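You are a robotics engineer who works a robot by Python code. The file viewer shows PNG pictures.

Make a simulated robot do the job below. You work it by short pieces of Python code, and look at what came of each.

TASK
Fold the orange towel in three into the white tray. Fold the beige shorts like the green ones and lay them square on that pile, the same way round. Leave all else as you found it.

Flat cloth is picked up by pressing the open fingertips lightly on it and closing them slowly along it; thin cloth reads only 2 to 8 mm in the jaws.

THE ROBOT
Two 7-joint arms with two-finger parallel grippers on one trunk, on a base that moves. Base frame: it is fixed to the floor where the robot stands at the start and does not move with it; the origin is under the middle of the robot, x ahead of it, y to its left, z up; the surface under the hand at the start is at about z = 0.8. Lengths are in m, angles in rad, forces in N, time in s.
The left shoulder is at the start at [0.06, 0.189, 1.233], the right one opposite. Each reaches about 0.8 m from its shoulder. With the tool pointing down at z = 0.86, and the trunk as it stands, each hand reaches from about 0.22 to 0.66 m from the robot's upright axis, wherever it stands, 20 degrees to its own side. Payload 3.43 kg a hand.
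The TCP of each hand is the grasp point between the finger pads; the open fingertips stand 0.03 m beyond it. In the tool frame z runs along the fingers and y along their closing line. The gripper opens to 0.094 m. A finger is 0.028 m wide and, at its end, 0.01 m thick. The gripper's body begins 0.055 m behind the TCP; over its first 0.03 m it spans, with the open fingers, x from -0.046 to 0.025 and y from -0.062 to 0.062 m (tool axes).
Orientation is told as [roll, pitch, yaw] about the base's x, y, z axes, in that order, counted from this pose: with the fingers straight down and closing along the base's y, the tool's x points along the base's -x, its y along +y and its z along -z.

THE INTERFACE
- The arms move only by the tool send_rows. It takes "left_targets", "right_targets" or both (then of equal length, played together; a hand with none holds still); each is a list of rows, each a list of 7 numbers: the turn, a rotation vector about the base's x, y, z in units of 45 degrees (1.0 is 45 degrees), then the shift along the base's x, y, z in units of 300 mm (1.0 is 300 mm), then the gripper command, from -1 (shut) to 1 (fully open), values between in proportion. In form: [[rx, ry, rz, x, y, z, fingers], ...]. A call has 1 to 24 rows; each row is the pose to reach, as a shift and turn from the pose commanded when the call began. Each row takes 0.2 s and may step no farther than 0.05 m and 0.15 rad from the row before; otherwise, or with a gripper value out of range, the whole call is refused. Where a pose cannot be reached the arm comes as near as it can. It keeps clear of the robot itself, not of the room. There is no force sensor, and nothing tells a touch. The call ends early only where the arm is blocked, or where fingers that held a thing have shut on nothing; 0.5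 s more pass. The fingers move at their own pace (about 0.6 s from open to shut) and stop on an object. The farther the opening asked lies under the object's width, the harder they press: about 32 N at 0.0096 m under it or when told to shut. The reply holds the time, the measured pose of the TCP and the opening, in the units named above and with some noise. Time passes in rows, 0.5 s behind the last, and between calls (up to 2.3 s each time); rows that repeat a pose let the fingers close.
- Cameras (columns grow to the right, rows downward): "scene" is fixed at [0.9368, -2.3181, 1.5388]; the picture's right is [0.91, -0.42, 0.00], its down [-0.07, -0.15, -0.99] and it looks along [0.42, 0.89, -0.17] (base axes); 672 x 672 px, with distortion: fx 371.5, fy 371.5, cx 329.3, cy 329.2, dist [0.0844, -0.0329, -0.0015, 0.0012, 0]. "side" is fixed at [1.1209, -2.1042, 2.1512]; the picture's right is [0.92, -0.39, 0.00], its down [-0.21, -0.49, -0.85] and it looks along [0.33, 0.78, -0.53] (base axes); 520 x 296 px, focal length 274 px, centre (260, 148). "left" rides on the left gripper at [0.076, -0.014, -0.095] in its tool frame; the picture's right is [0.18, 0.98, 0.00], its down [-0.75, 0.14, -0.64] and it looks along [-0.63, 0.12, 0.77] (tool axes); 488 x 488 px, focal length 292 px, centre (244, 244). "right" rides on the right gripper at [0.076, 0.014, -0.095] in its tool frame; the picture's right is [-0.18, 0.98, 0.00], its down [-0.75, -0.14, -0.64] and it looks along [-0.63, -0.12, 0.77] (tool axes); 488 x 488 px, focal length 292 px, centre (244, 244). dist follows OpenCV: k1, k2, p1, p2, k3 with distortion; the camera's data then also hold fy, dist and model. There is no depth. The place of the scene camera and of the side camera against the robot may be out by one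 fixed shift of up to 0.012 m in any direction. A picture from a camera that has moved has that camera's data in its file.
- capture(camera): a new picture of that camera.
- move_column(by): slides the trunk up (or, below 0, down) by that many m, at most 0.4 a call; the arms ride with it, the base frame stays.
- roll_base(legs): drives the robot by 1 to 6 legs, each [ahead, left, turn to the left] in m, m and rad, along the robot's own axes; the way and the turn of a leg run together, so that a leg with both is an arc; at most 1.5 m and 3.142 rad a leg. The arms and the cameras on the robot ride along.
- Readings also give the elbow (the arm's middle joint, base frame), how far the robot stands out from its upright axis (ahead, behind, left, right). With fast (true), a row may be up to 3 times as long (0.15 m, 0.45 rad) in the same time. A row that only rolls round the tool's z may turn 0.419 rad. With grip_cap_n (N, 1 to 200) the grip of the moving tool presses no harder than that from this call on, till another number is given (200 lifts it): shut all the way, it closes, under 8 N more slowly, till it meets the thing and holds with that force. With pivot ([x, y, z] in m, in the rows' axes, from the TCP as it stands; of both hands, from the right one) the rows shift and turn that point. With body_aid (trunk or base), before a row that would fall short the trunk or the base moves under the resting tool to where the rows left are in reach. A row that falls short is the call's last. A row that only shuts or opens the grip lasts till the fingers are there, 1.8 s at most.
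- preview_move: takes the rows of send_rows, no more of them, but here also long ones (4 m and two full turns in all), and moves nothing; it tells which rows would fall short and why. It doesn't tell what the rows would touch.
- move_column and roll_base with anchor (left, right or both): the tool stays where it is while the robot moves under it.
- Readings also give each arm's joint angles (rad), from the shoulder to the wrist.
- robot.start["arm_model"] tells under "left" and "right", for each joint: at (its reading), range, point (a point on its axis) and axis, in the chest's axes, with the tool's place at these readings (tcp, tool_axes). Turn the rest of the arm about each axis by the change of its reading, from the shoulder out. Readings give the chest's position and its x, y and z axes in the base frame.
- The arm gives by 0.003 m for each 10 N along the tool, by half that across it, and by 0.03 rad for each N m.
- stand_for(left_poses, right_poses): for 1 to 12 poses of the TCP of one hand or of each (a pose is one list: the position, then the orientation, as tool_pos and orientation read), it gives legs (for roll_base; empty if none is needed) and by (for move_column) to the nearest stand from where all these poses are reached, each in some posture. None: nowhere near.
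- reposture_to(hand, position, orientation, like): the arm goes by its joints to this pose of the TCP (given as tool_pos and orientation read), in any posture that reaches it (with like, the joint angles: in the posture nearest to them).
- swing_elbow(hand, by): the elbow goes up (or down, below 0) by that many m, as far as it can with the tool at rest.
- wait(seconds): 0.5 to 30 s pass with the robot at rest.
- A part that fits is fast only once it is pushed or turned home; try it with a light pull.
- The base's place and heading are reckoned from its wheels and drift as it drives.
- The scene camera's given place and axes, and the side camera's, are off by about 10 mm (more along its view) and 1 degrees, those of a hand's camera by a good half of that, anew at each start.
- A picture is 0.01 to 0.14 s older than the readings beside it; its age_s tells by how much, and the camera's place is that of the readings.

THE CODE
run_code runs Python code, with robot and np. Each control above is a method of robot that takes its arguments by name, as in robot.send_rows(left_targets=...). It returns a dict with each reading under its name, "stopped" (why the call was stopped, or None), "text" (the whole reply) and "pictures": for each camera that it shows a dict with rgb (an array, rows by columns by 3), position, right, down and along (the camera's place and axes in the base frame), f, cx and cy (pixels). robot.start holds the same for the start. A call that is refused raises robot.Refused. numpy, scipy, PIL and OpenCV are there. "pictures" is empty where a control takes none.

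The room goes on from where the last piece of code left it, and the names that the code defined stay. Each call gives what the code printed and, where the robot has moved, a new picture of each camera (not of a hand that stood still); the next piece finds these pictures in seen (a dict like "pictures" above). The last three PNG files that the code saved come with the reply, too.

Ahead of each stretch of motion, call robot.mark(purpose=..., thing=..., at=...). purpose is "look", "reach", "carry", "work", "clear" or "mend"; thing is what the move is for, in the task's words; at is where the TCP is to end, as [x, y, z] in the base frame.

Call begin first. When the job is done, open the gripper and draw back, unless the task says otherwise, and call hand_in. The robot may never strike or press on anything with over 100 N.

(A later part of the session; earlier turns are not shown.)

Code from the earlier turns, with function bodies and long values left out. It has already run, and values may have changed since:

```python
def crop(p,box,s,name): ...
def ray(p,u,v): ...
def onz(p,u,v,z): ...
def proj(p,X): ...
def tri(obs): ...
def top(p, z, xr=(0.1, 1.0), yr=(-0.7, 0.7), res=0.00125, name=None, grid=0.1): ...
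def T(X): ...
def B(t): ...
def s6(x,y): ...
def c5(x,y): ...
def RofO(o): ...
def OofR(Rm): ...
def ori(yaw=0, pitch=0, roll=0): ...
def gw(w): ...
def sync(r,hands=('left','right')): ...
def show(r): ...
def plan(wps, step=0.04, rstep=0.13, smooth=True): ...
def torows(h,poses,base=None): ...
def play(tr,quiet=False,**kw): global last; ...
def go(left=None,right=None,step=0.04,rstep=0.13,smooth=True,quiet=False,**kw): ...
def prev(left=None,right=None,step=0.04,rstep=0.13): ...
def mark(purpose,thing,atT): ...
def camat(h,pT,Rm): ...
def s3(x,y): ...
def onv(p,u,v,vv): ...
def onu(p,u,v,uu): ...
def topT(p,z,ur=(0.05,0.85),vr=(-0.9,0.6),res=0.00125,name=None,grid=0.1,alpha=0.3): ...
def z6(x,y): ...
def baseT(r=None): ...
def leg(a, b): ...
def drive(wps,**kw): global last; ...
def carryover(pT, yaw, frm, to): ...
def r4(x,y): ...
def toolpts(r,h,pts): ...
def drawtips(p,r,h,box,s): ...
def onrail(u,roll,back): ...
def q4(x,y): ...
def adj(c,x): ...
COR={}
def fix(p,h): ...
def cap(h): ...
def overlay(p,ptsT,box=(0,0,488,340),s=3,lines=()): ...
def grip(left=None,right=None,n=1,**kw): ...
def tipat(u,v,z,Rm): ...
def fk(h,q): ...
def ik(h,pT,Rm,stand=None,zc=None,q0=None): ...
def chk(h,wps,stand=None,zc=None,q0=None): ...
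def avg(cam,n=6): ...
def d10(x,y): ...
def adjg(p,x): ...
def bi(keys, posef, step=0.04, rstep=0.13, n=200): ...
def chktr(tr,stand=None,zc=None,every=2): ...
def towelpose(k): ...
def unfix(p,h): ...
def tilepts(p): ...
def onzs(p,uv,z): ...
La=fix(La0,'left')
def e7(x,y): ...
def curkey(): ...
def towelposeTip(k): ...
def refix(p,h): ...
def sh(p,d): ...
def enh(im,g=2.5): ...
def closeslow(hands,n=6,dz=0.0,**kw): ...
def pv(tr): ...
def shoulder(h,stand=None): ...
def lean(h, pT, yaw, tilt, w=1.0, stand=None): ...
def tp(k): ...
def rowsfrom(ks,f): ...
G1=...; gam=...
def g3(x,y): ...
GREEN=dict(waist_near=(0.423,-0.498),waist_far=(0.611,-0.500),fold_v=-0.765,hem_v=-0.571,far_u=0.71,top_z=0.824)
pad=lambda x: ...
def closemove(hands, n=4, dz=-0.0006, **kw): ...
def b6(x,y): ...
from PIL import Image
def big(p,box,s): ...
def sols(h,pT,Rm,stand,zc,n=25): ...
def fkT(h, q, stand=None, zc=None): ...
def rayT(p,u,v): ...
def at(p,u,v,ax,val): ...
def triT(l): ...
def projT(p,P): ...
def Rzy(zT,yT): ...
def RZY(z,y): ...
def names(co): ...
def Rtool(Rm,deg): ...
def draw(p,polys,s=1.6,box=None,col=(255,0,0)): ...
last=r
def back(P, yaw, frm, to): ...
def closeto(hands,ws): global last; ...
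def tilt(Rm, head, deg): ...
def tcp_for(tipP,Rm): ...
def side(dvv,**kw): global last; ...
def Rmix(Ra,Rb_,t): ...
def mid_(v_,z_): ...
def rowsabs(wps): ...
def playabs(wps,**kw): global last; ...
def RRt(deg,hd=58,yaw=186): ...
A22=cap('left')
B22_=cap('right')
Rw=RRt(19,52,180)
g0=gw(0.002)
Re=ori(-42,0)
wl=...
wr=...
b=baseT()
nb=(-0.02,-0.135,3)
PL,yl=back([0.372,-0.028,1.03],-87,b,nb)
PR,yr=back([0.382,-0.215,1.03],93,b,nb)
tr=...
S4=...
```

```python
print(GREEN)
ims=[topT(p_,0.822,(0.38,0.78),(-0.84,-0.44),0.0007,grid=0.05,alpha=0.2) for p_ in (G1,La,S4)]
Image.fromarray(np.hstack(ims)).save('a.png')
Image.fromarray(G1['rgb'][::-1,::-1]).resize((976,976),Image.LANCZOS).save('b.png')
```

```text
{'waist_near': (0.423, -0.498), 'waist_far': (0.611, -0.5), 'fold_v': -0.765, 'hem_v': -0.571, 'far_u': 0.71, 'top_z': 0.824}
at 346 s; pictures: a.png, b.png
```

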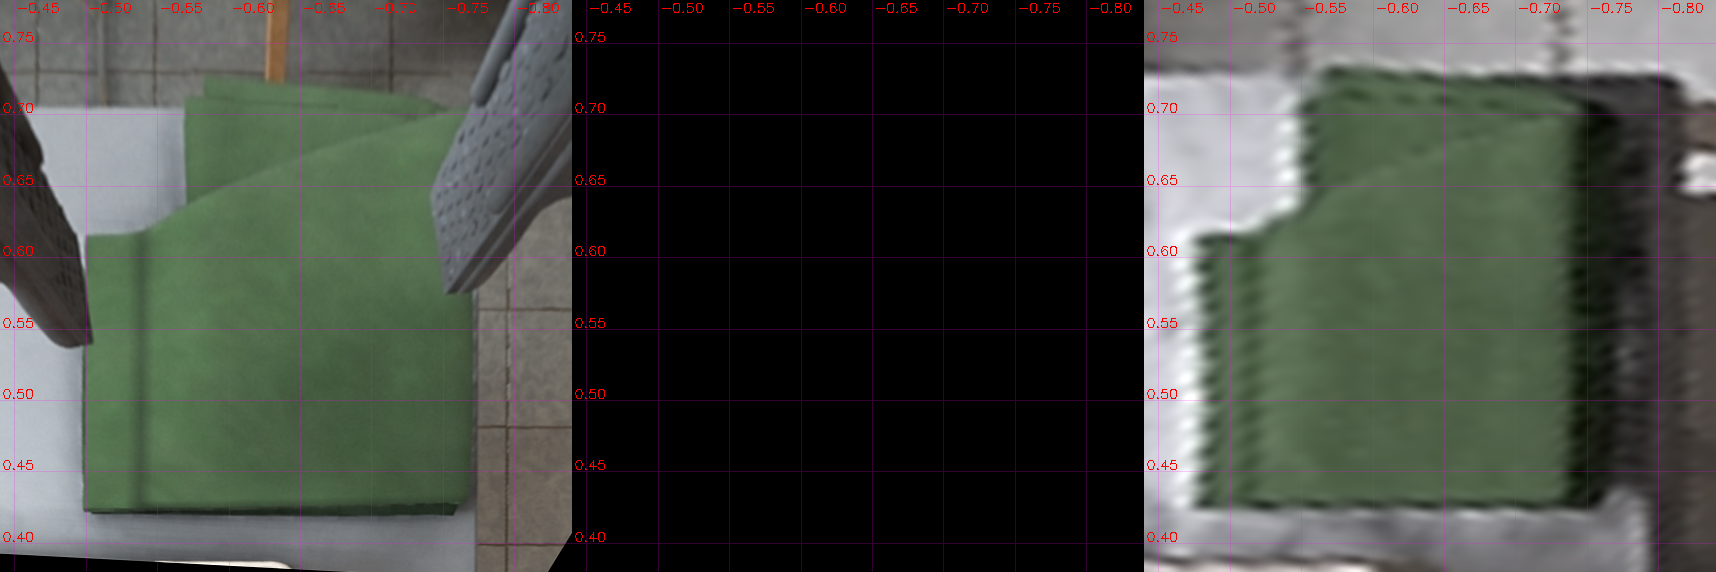

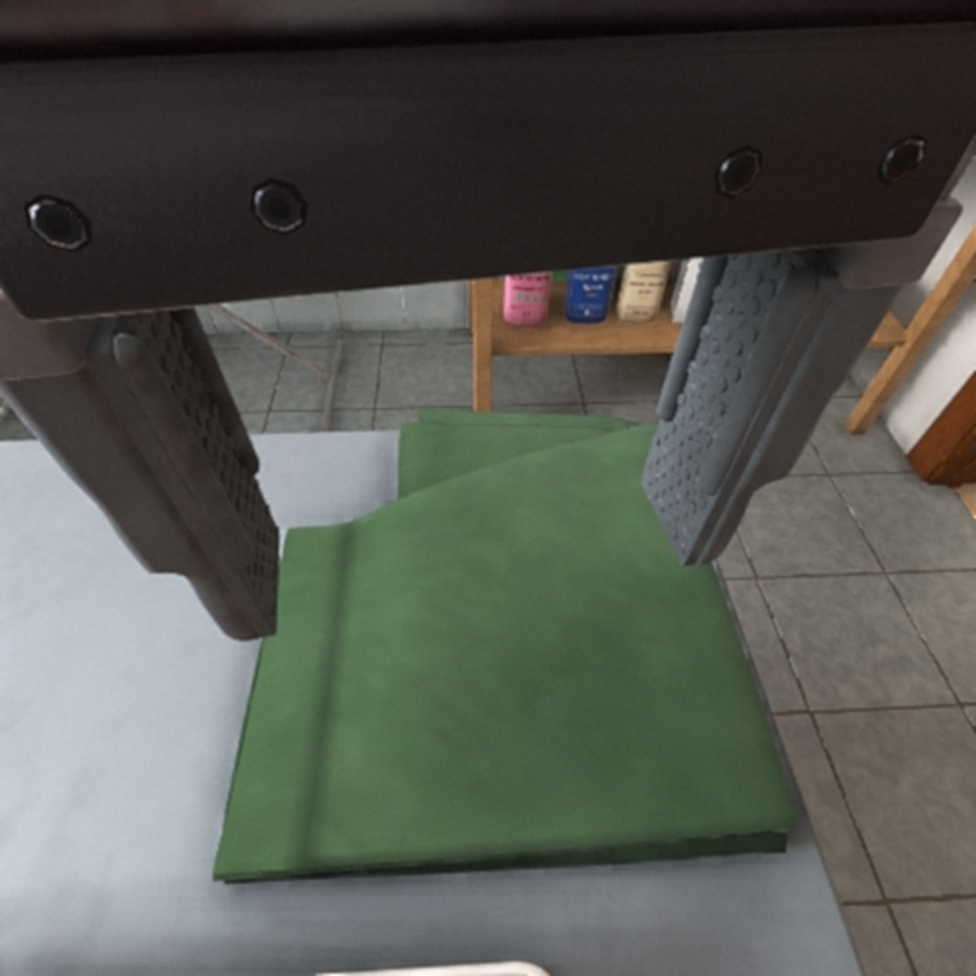

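```python
mark('reach','beige shorts, pinch the crosswise fold line',[0.381,-0.052,0.832])
Rl=ori(-89,0); Rr=ori(91,0); g=gw(0.07)
tr=plan({'left':[([0.381,-0.052,0.90],Rl,g),([0.381,-0.052,0.855],Rl,g)],'right':[([0.385,-0.212,0.90],Rr,g),([0.385,-0.212,0.855],Rr,g)]},0.035,0.1)
if pv(tr):
    play(tr,quiet=True)
    A26=cap('left'); B26_=cap('right')
    playabs({'left':[([0.381,-0.052,z_],Rl,g) for z_ in (0.847,0.84,0.835,0.831)],'right':[([0.385,-0.212,z_],Rr,g) for z_ in (0.848,0.842,0.837,0.833)]})
    print(T(last['left_tool_pos'])*1000,T(last['right_tool_pos'])*1000)
    A27=cap('left'); B27_=cap('right')
    Image.fromarray(np.hstack([A27['rgb'][:340][::-1,::-1],B27_['rgb'][:340][::-1,::-1]])).resize((1952,680),Image.LANCZOS).save('a.png')
```

```text
6 every row is in reach
t 349.6 stopped None
left T [ 0.382 -0.051  0.835] cmd [ 0.381 -0.052  0.831] o [  0.2  -0.2 -89.1] w 0.0702 q [-0.335, 0.915, 0.389, 1.686, 0.009, 0.147, -1.267]
right T [ 0.386 -0.21   0.837] cmd [ 0.385 -0.212  0.833] o [-0.1  0.  91. ] w 0.0696 q [-0.281, 0.52, 1.136, 1.155, -0.002, 0.326, -1.269]
[382.394 -50.826 834.5  ] [ 385.931 -209.826  836.5  ]
at 350 s; pictures: scene, right, left, side, a.png
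```

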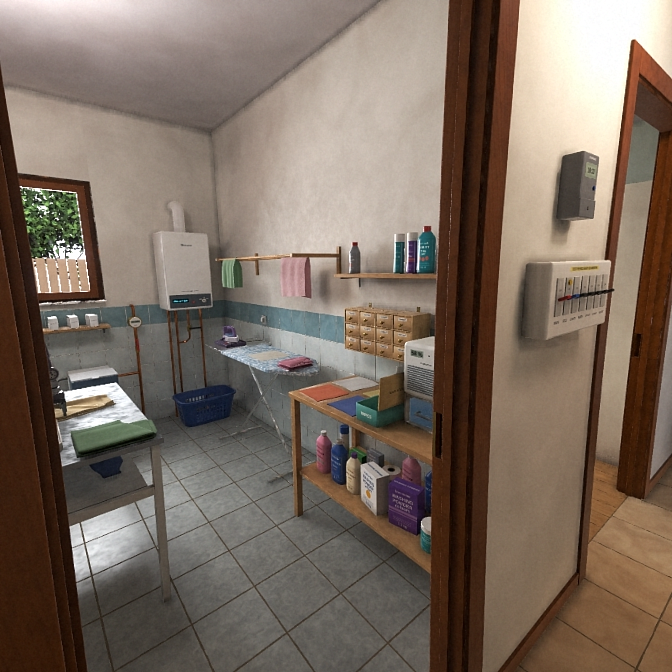

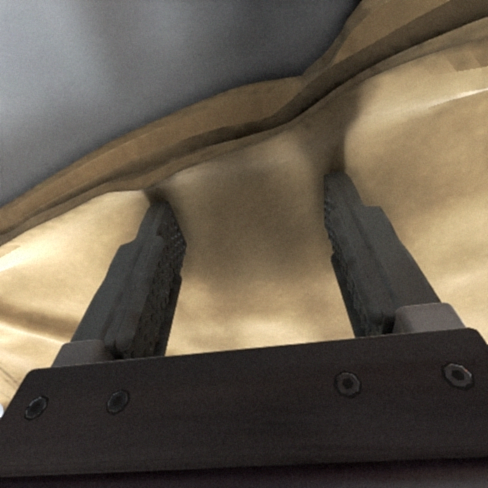

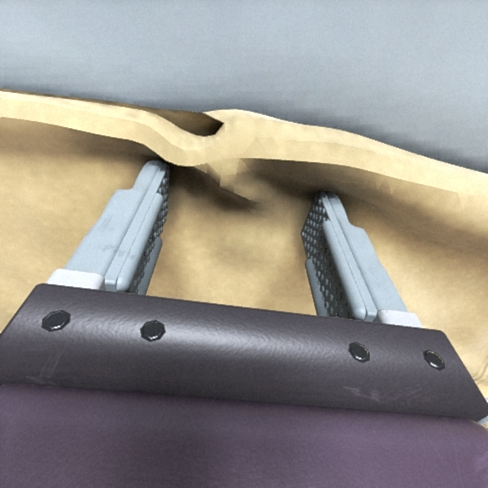

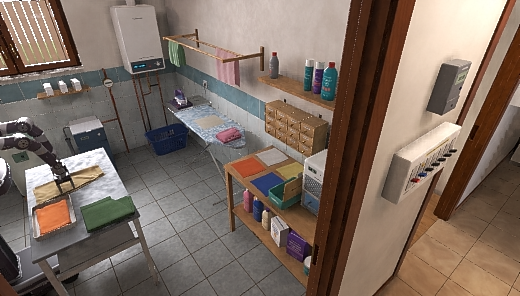

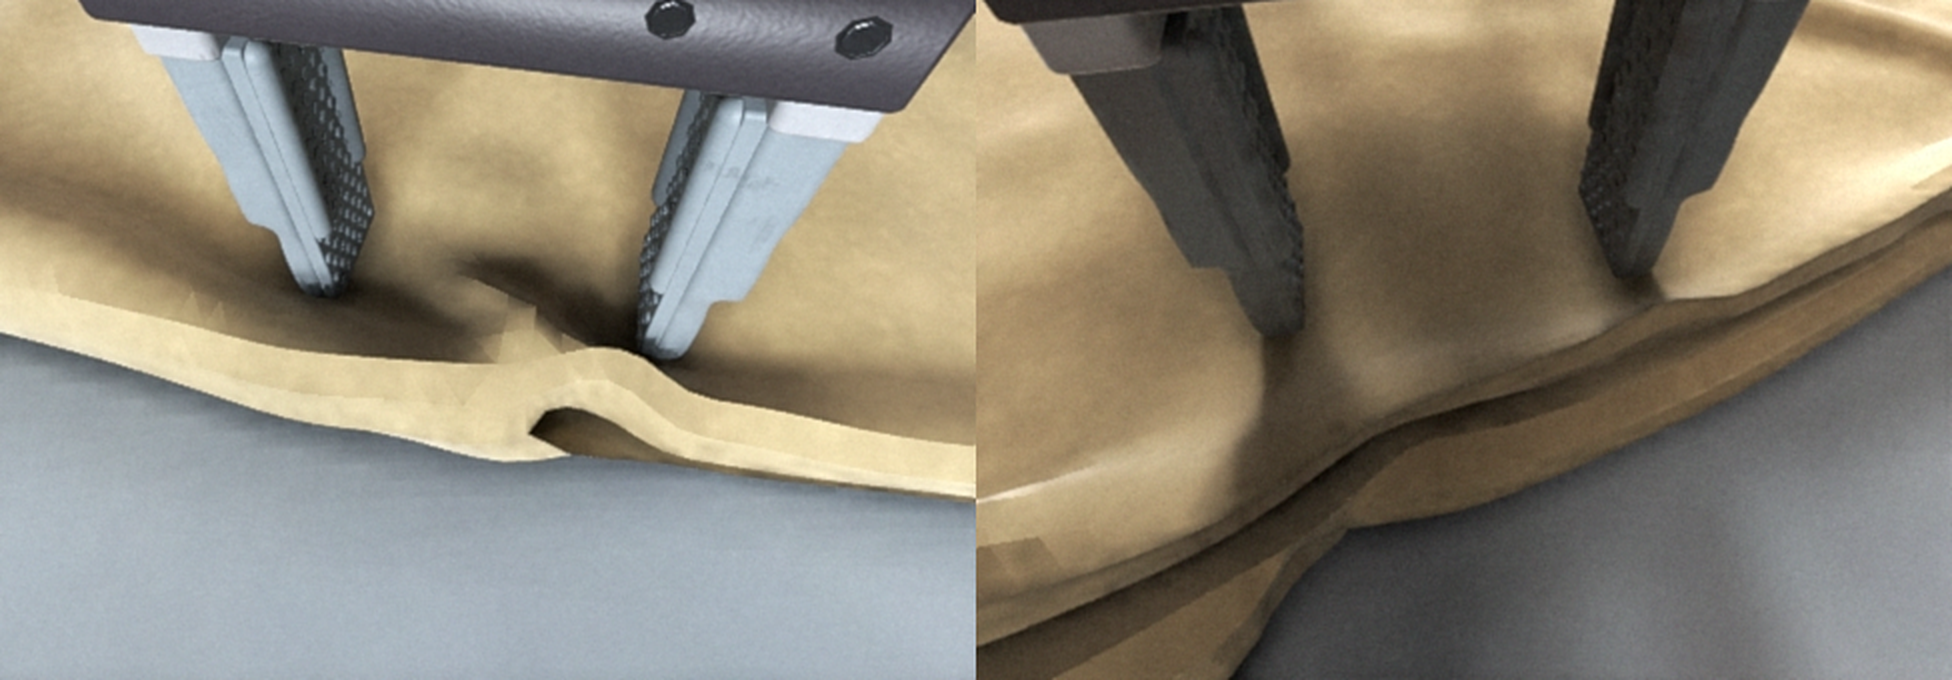

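```python
ws=np.linspace(0.07,0.010,13)[1:]
wl=[([0.381,-0.052+0.0002*i,0.831-0.00005*i],Rl,gw(w_)) for i,w_ in enumerate(ws)]
wr=[([0.385,-0.212-0.0002*i,0.833-0.00005*i],Rr,gw(w_)) for i,w_ in enumerate(ws)]
wl.append((wl[-1][0],Rl,-1)); wr.append((wr[-1][0],Rr,-1))
playabs({'left':wl,'right':wr})
A28=cap('left'); B28_=cap('right')
Image.fromarray(np.hstack([A28['rgb'][:340][::-1,::-1],B28_['rgb'][:340][::-1,::-1]])).resize((1952,680),Image.LANCZOS).save('a.png')
```

```text
t 355.3 stopped None
left T [ 0.382 -0.049  0.834] cmd [ 0.381 -0.05   0.83 ] o [  0.3  -0.3 -88.9] w 0.0107 q [-0.33, 0.918, 0.38, 1.695, 0.03, 0.14, -1.29]
right T [ 0.386 -0.211  0.837] cmd [ 0.385 -0.214  0.832] o [ 0.1  0.  91.3] w 0.011 q [-0.276, 0.522, 1.129, 1.155, 0.002, 0.335, -1.281]
at 355 s; pictures: scene, right, left, side, a.png
```

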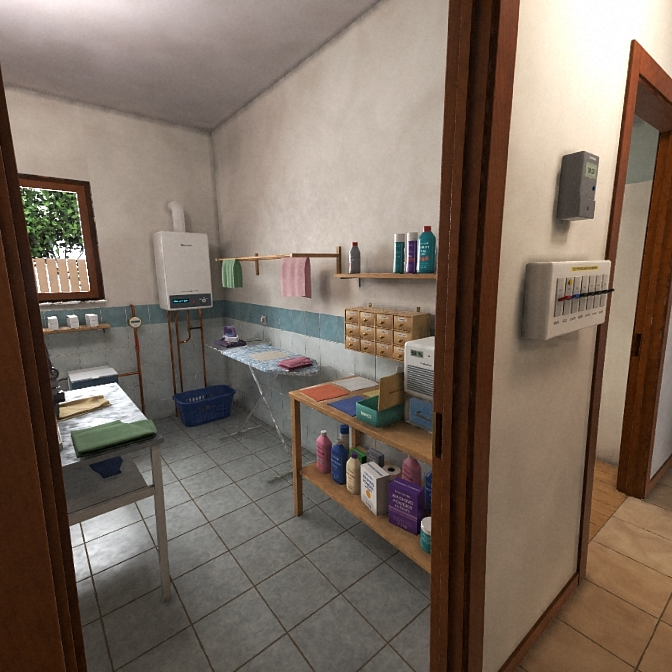

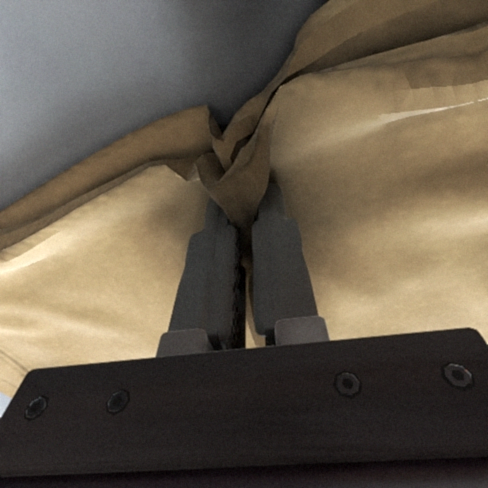

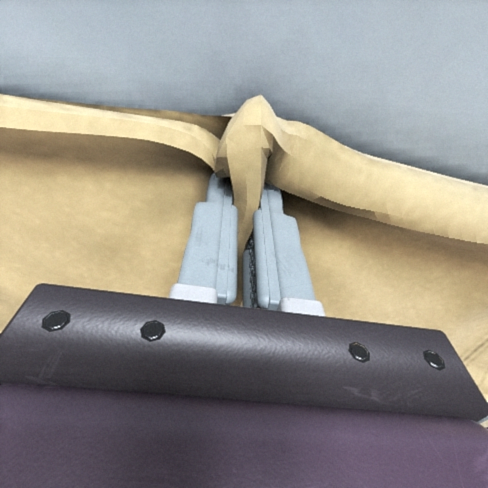

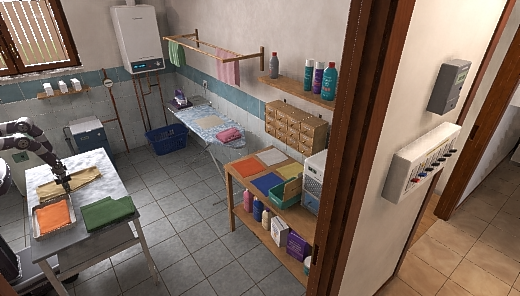

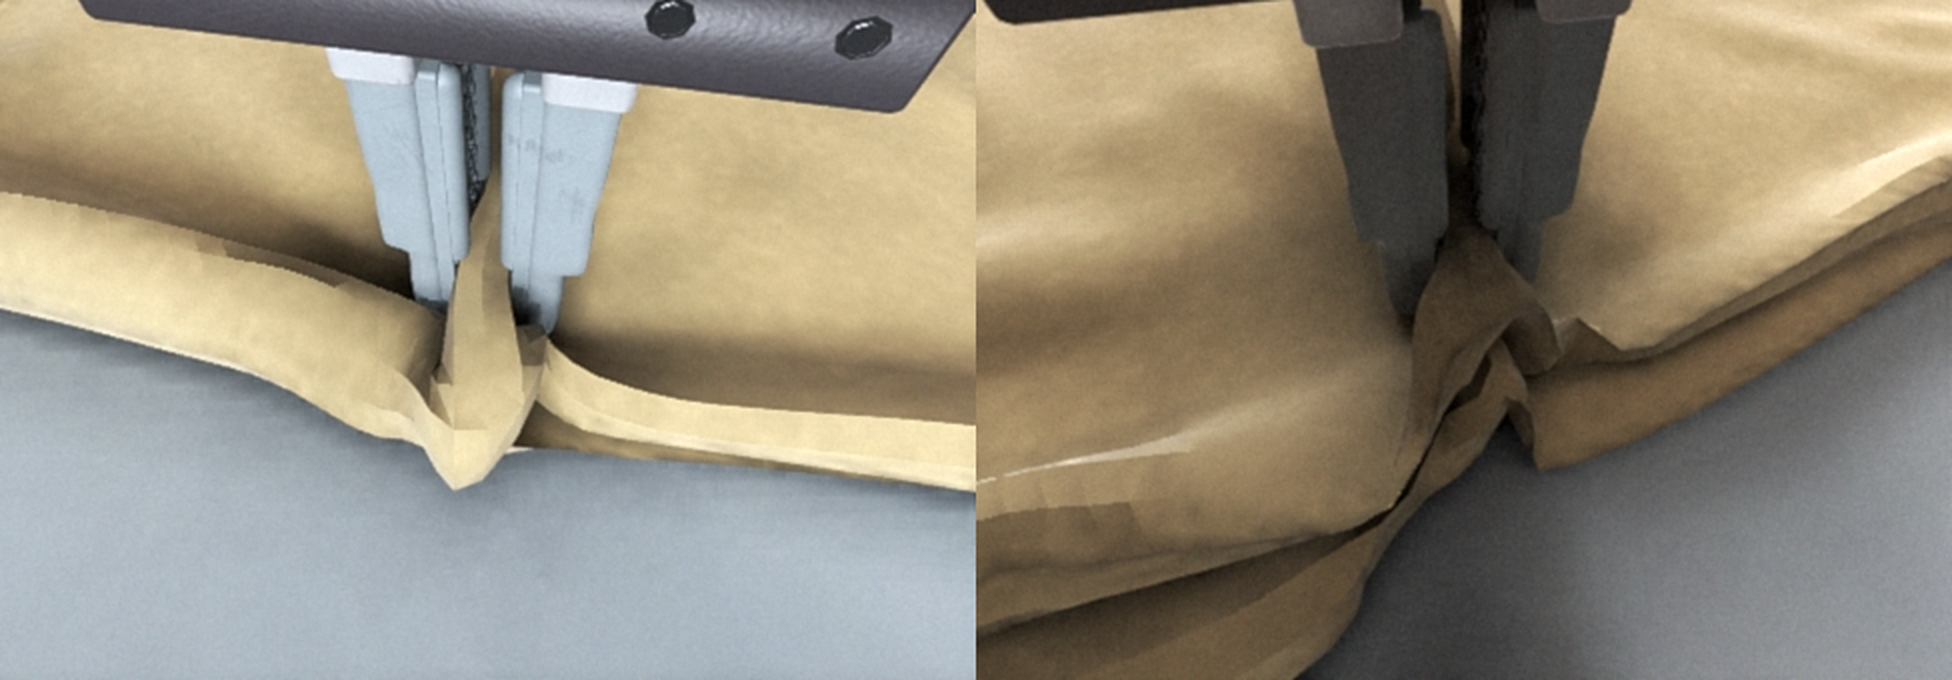

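```python
mark('carry','beige shorts, to the green pile',[0.385,-0.05,1.16])
go(left=[([0.381,-0.05,0.86],Rl,-1),([0.383,-0.05,0.95],Rl,-1)],right=[([0.385,-0.214,0.862],Rr,-1),([0.387,-0.214,0.952],Rr,-1)],step=0.018)
A29=cap('left'); B29_=cap('right')
Image.fromarray(np.hstack([A29['rgb'][:340][::-1,::-1],gam(B29_['rgb'],0.75).astype(np.uint8)[:340][::-1,::-1]])).resize((1952,680),Image.LANCZOS).save('a.png')
```

```text
t 357.2 stopped None
left T [ 0.384 -0.049  0.949] cmd [ 0.383 -0.05   0.95 ] o [  0.1  -0.4 -88.9] w 0.0104 q [-0.326, 0.6, 0.312, 1.874, 0.016, 0.349, -1.278]
right T [ 0.388 -0.212  0.952] cmd [ 0.387 -0.214  0.952] o [ 0.  -0.1 91.3] w 0.007 q [-0.272, 0.175, 1.052, 1.386, 0.002, 0.527, -1.285]
at 357 s; pictures: scene, right, left, side, a.png
```

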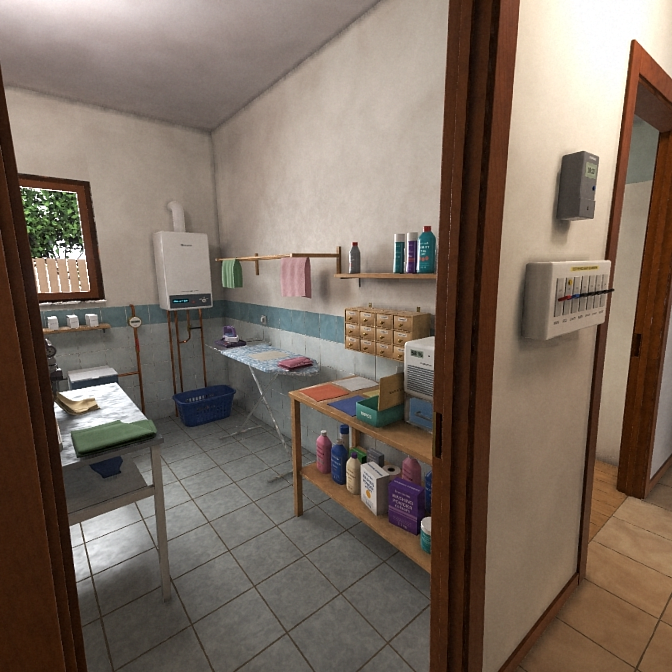

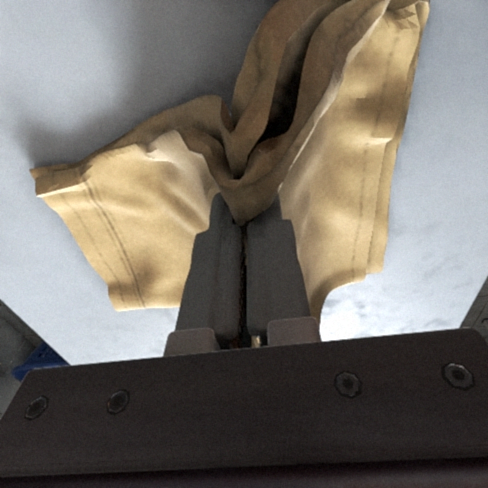

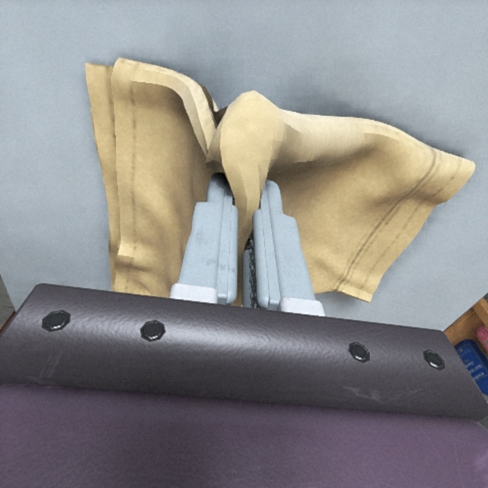

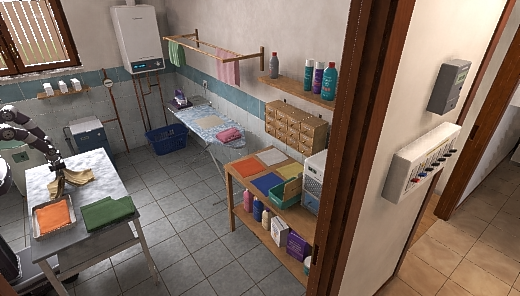

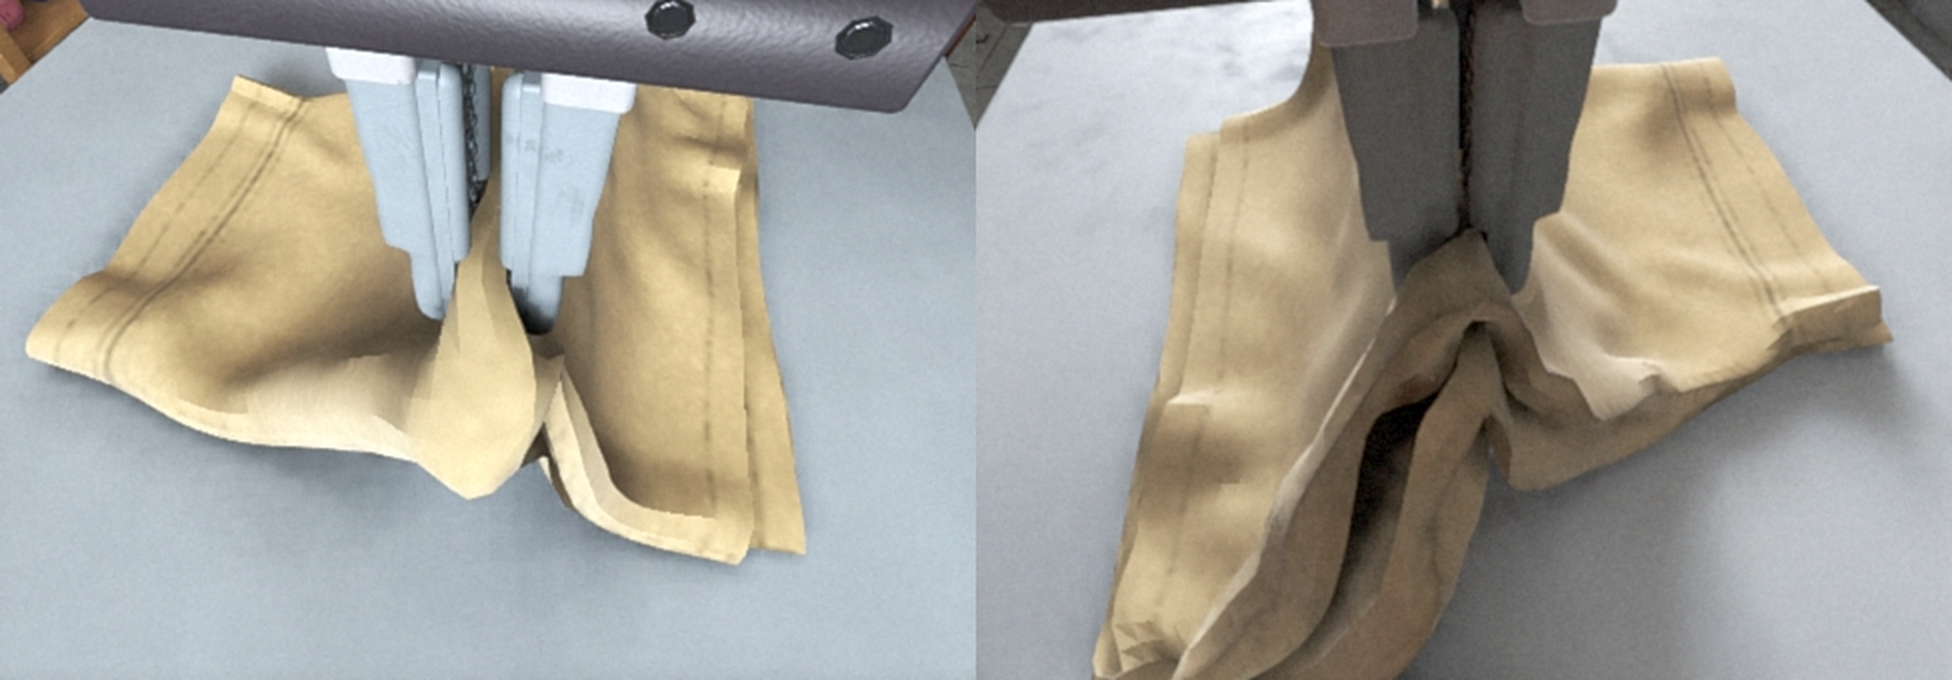

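```python
SC2=avg('scene',6); S4=adjg(avg('side',8),COR['side'])
a=big(S4,(35,155,105,205),14); b=big(SC2,(45,375,115,425),14)
Image.fromarray(np.vstack([gam(np.array(a),0.7),gam(np.array(b),0.7)]).astype(np.uint8)).save('b.png')
Image.fromarray(gam(np.array(big(B29_,(130,0,400,240),5.5))[::-1,::-1],0.6).astype(np.uint8)).save('a.png')
print(triT([(B28_,208,104),(B29_,222,96)]))
for px in [(236,170),(232,136),(221,97),(238,180),(242,222)]:
    print(px,[at(B29_,*px,1,v_) for v_ in (-0.25,-0.235)])
```

```text
(array([ 0.44 , -0.18 ,  0.509]), [array([3.5, 7.2]), array([-2.8, -6. ])])
(236, 170) [array([ 0.387, -0.25 ,  0.955]), array([ 0.39 , -0.235,  0.924])]
(232, 136) [array([ 0.389, -0.25 ,  0.927]), array([ 0.394, -0.235,  0.884])]
(221, 97) [array([ 0.397, -0.25 ,  0.866]), array([ 0.405, -0.235,  0.799])]
(238, 180) [array([ 0.386, -0.25 ,  0.962]), array([ 0.389, -0.235,  0.933])]
(242, 222) [array([ 0.384, -0.25 ,  0.982]), array([ 0.387, -0.235,  0.961])]
at 357 s; pictures: b.png, a.png
```

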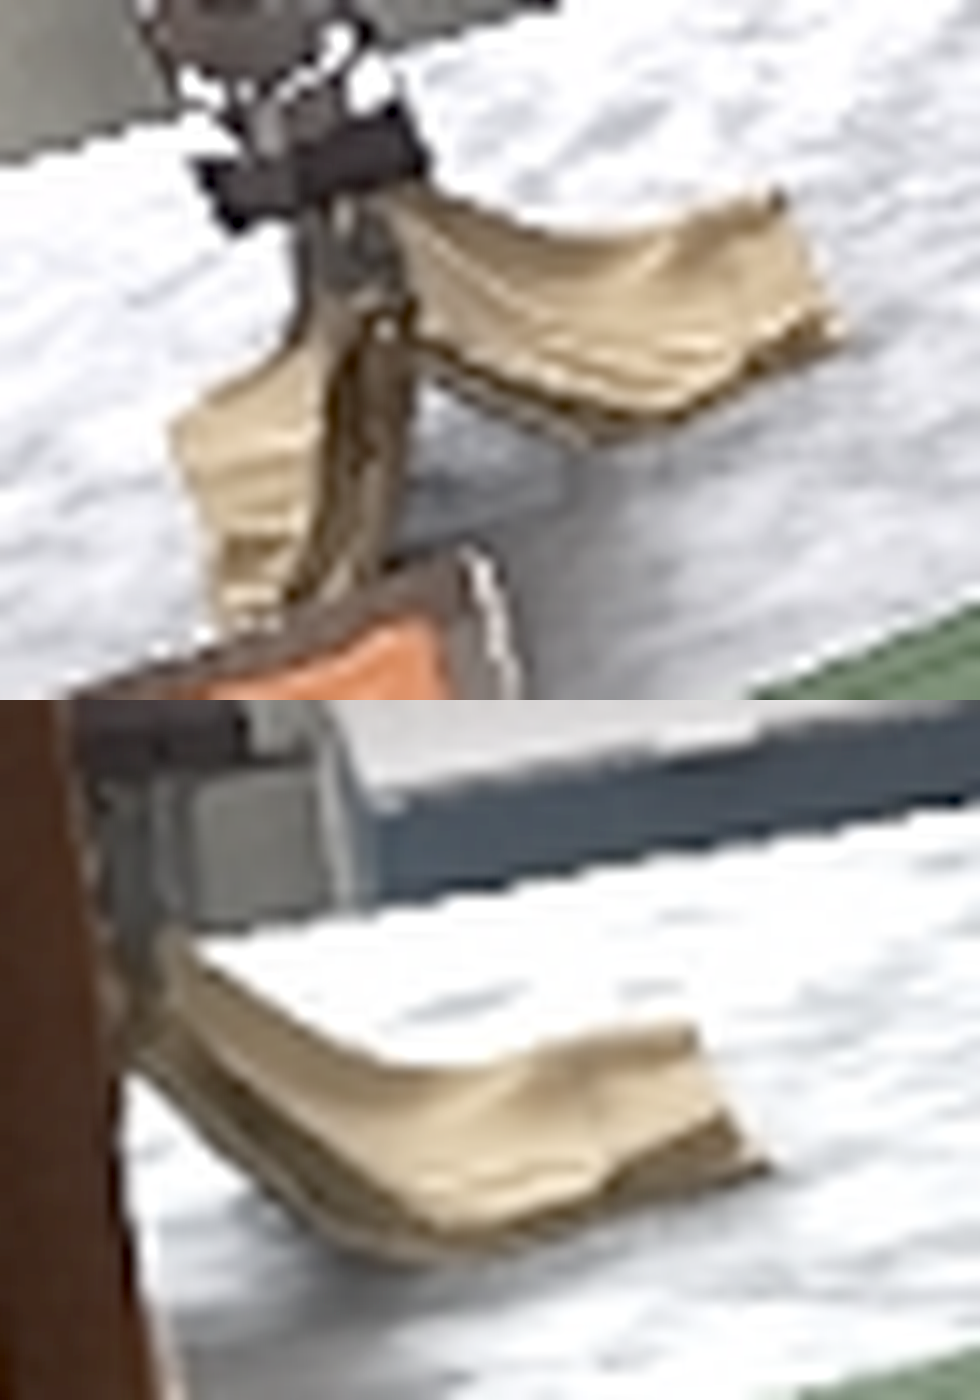

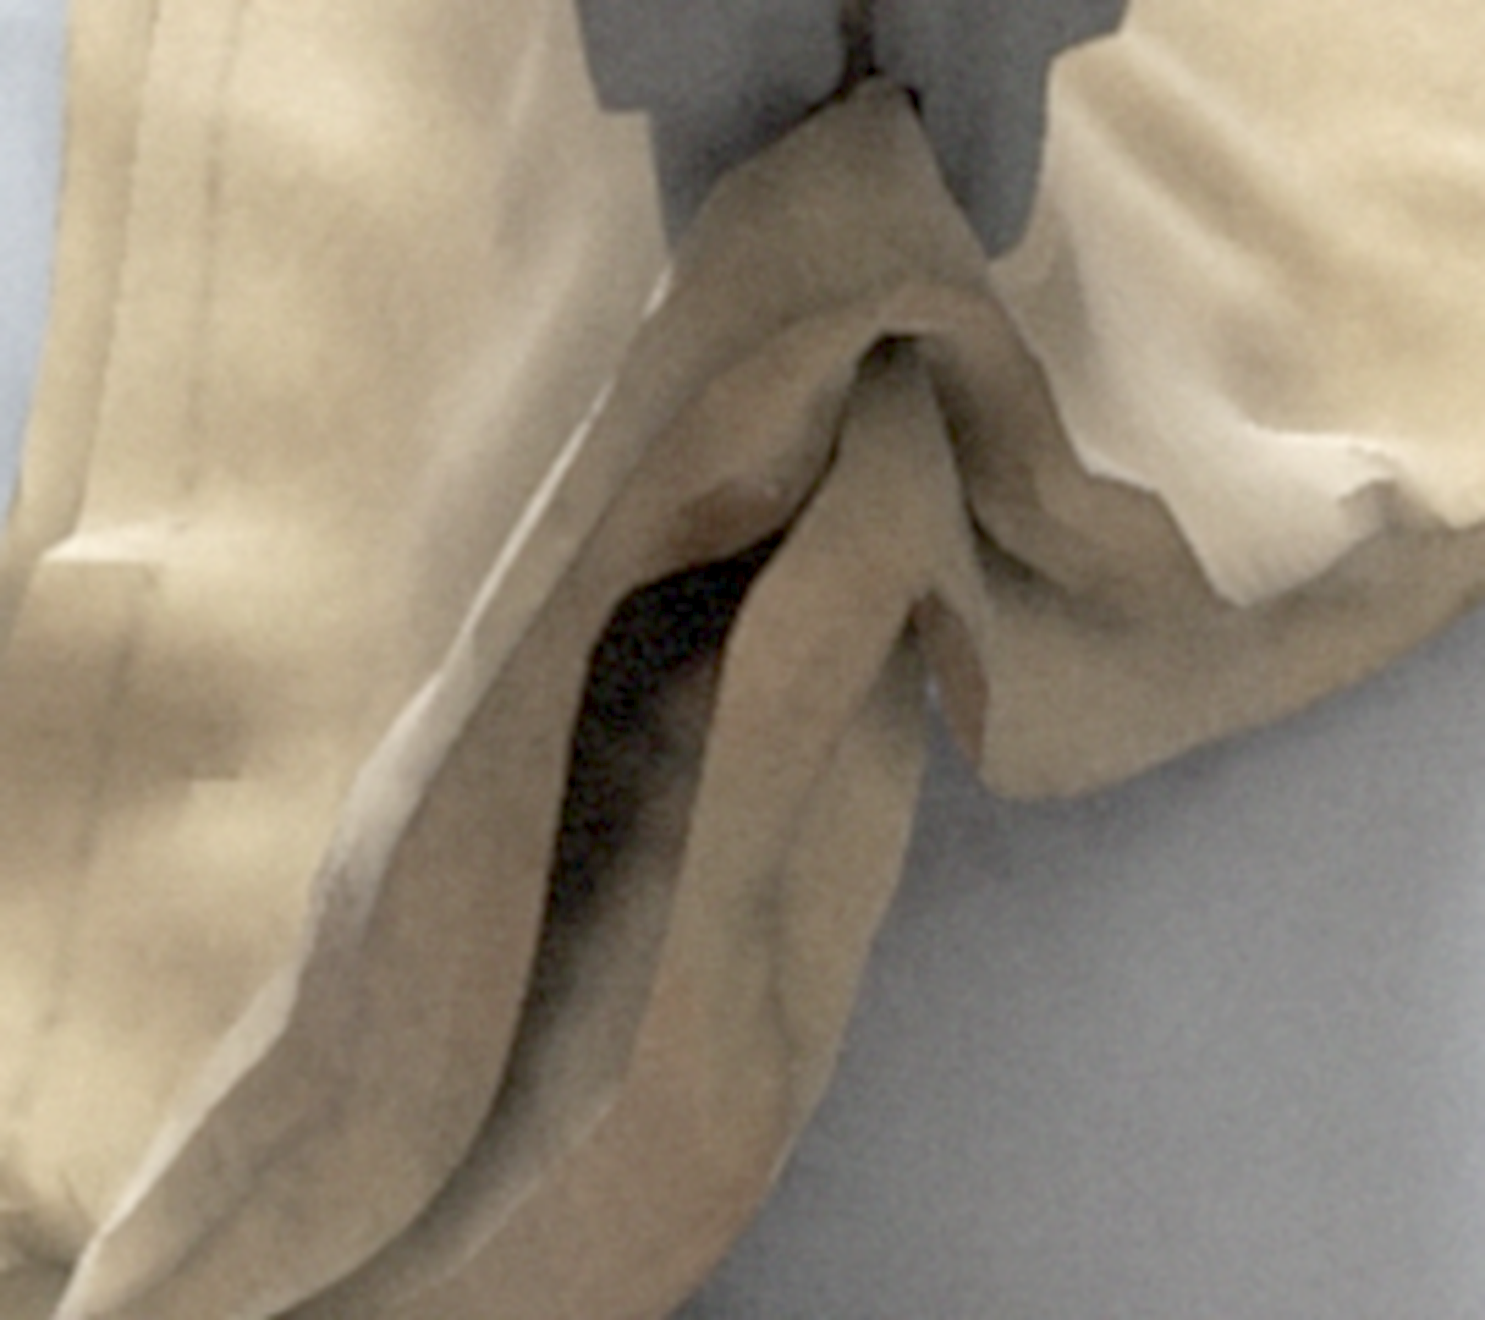

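```python
mark('mend','beige shorts, take the ridge deeper',[0.387,-0.214,0.89])
playabs({'left':[([0.383,-0.05,z_],Rl,-1) for z_ in (0.94,0.928,0.918,0.915,0.915,0.915)],
         'right':[([0.387,-0.214,z_],Rr,g_) for z_,g_ in ((0.942,-1),(0.93,-1),(0.92,-1),(0.916,gw(0.018)),(0.912,gw(0.03)),(0.908,gw(0.034)))]})
B30_=cap('right')
Image.fromarray(gam(np.array(big(B30_,(100,0,400,340),4))[::-1,::-1],0.6).astype(np.uint8)).save('a.png')
```

```text
t 359.6 stopped None
left T [ 0.384 -0.049  0.915] cmd [ 0.383 -0.05   0.915] o [  0.1  -0.3 -88.9] w 0.0104 q [-0.328, 0.702, 0.318, 1.847, 0.014, 0.271, -1.276]
right T [ 0.388 -0.212  0.908] cmd [ 0.387 -0.214  0.908] o [ 0.1  0.2 91.3] w 0.0342 q [-0.276, 0.281, 1.117, 1.295, -0.007, 0.45, -1.272]
at 360 s; pictures: scene, right, left, side, a.png
```

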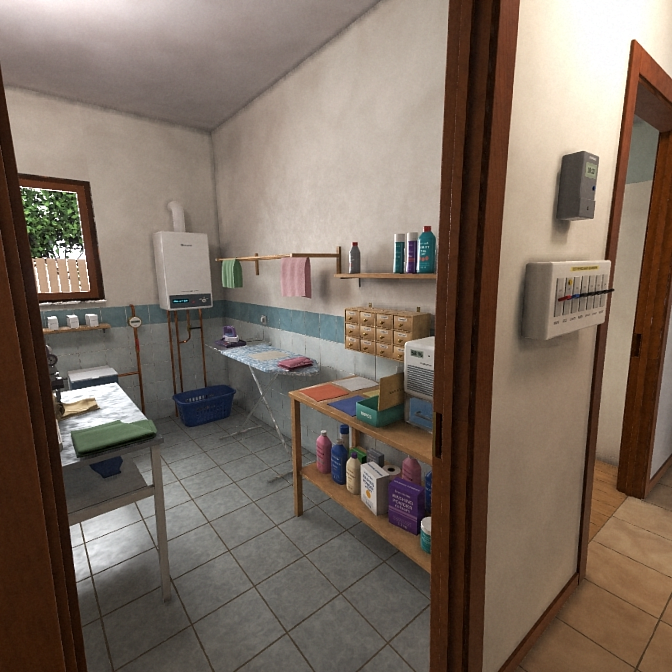

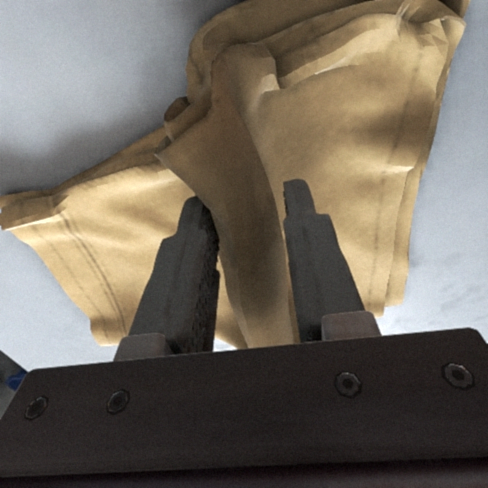

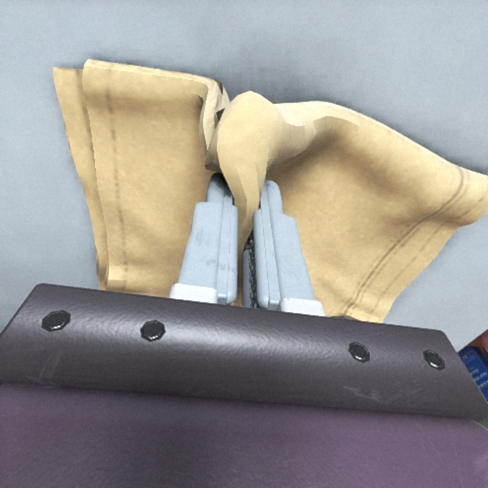

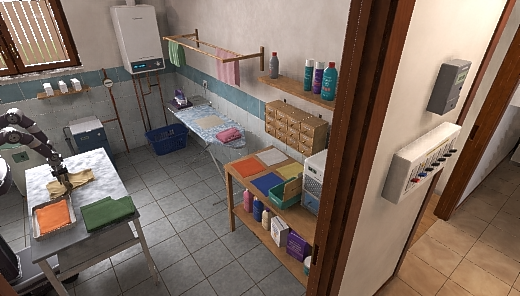

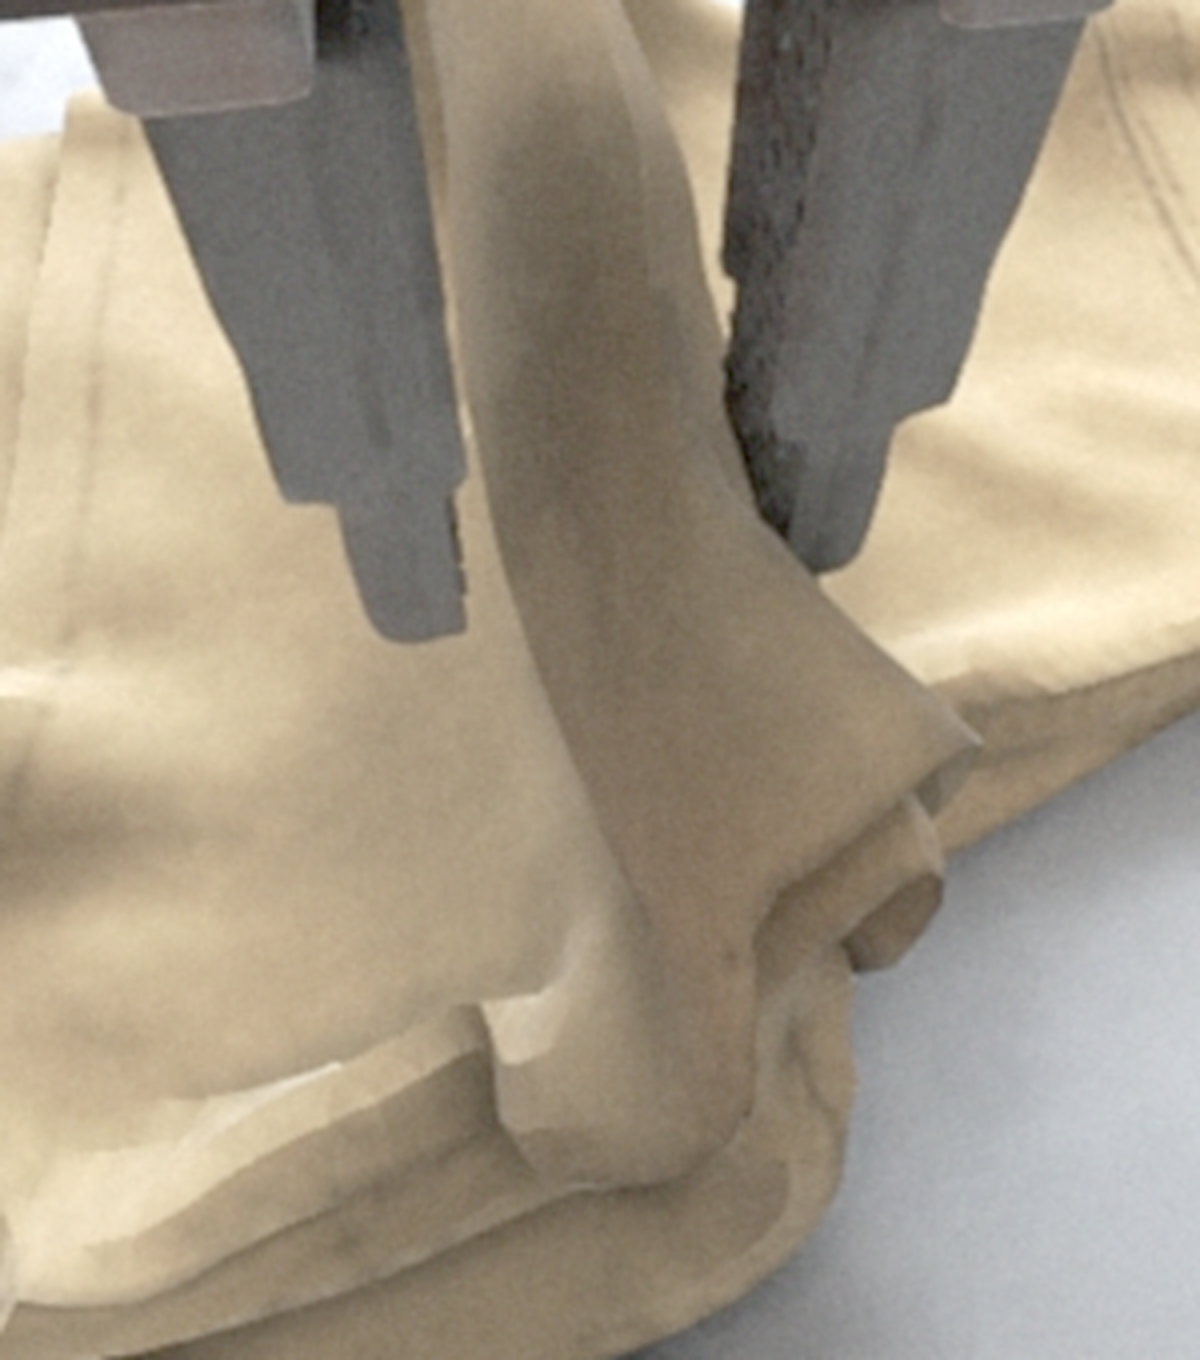

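```python
wr=[([0.389,-0.211,0.906],Rr,gw(0.055)),([0.389,-0.208,0.902],Rr,gw(0.072)),([0.389,-0.208,0.893],Rr,gw(0.072)),([0.389,-0.208,0.882],Rr,gw(0.072)),([0.389,-0.208,0.877],Rr,gw(0.072))]
playabs({'right':wr})
B31_=cap('right')
ws=np.linspace(0.072,0.012,8)[1:]
wr=[([0.389-0.0003*i,-0.208,0.877+0.0012*i],Rr,gw(w_)) for i,w_ in enumerate(ws)]; wr.append((wr[-1][0],Rr,-1))
playabs({'right':wr})
B32_=cap('right')
Image.fromarray(np.hstack([gam(np.array(big(p_,(100,0,400,340),3))[::-1,::-1],0.6).astype(np.uint8) for p_ in (B31_,B32_)])).save('a.png')
```

```text
t 361.0 stopped None
left T [ 0.384 -0.049  0.915] cmd [ 0.383 -0.05   0.915] o [  0.1  -0.3 -88.9] w 0.0104 q [-0.328, 0.702, 0.318, 1.847, 0.014, 0.271, -1.276]
right T [ 0.39  -0.206  0.877] cmd [ 0.389 -0.208  0.877] o [ 0.1  0.2 91.3] w 0.0722 q [-0.291, 0.389, 1.122, 1.227, -0.007, 0.405, -1.257]
t 363.8 stopped None
left T [ 0.384 -0.049  0.915] cmd [ 0.383 -0.05   0.915] o [  0.1  -0.3 -88.9] w 0.0104 q [-0.328, 0.702, 0.318, 1.847, 0.016, 0.271, -1.276]
right T [ 0.387 -0.206  0.884] cmd [ 0.387 -0.208  0.884] o [-0.1  0.2 91. ] w 0.0096 q [-0.293, 0.358, 1.124, 1.251, -0.01, 0.407, -1.244]
at 364 s; pictures: scene, right, side, a.png
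```

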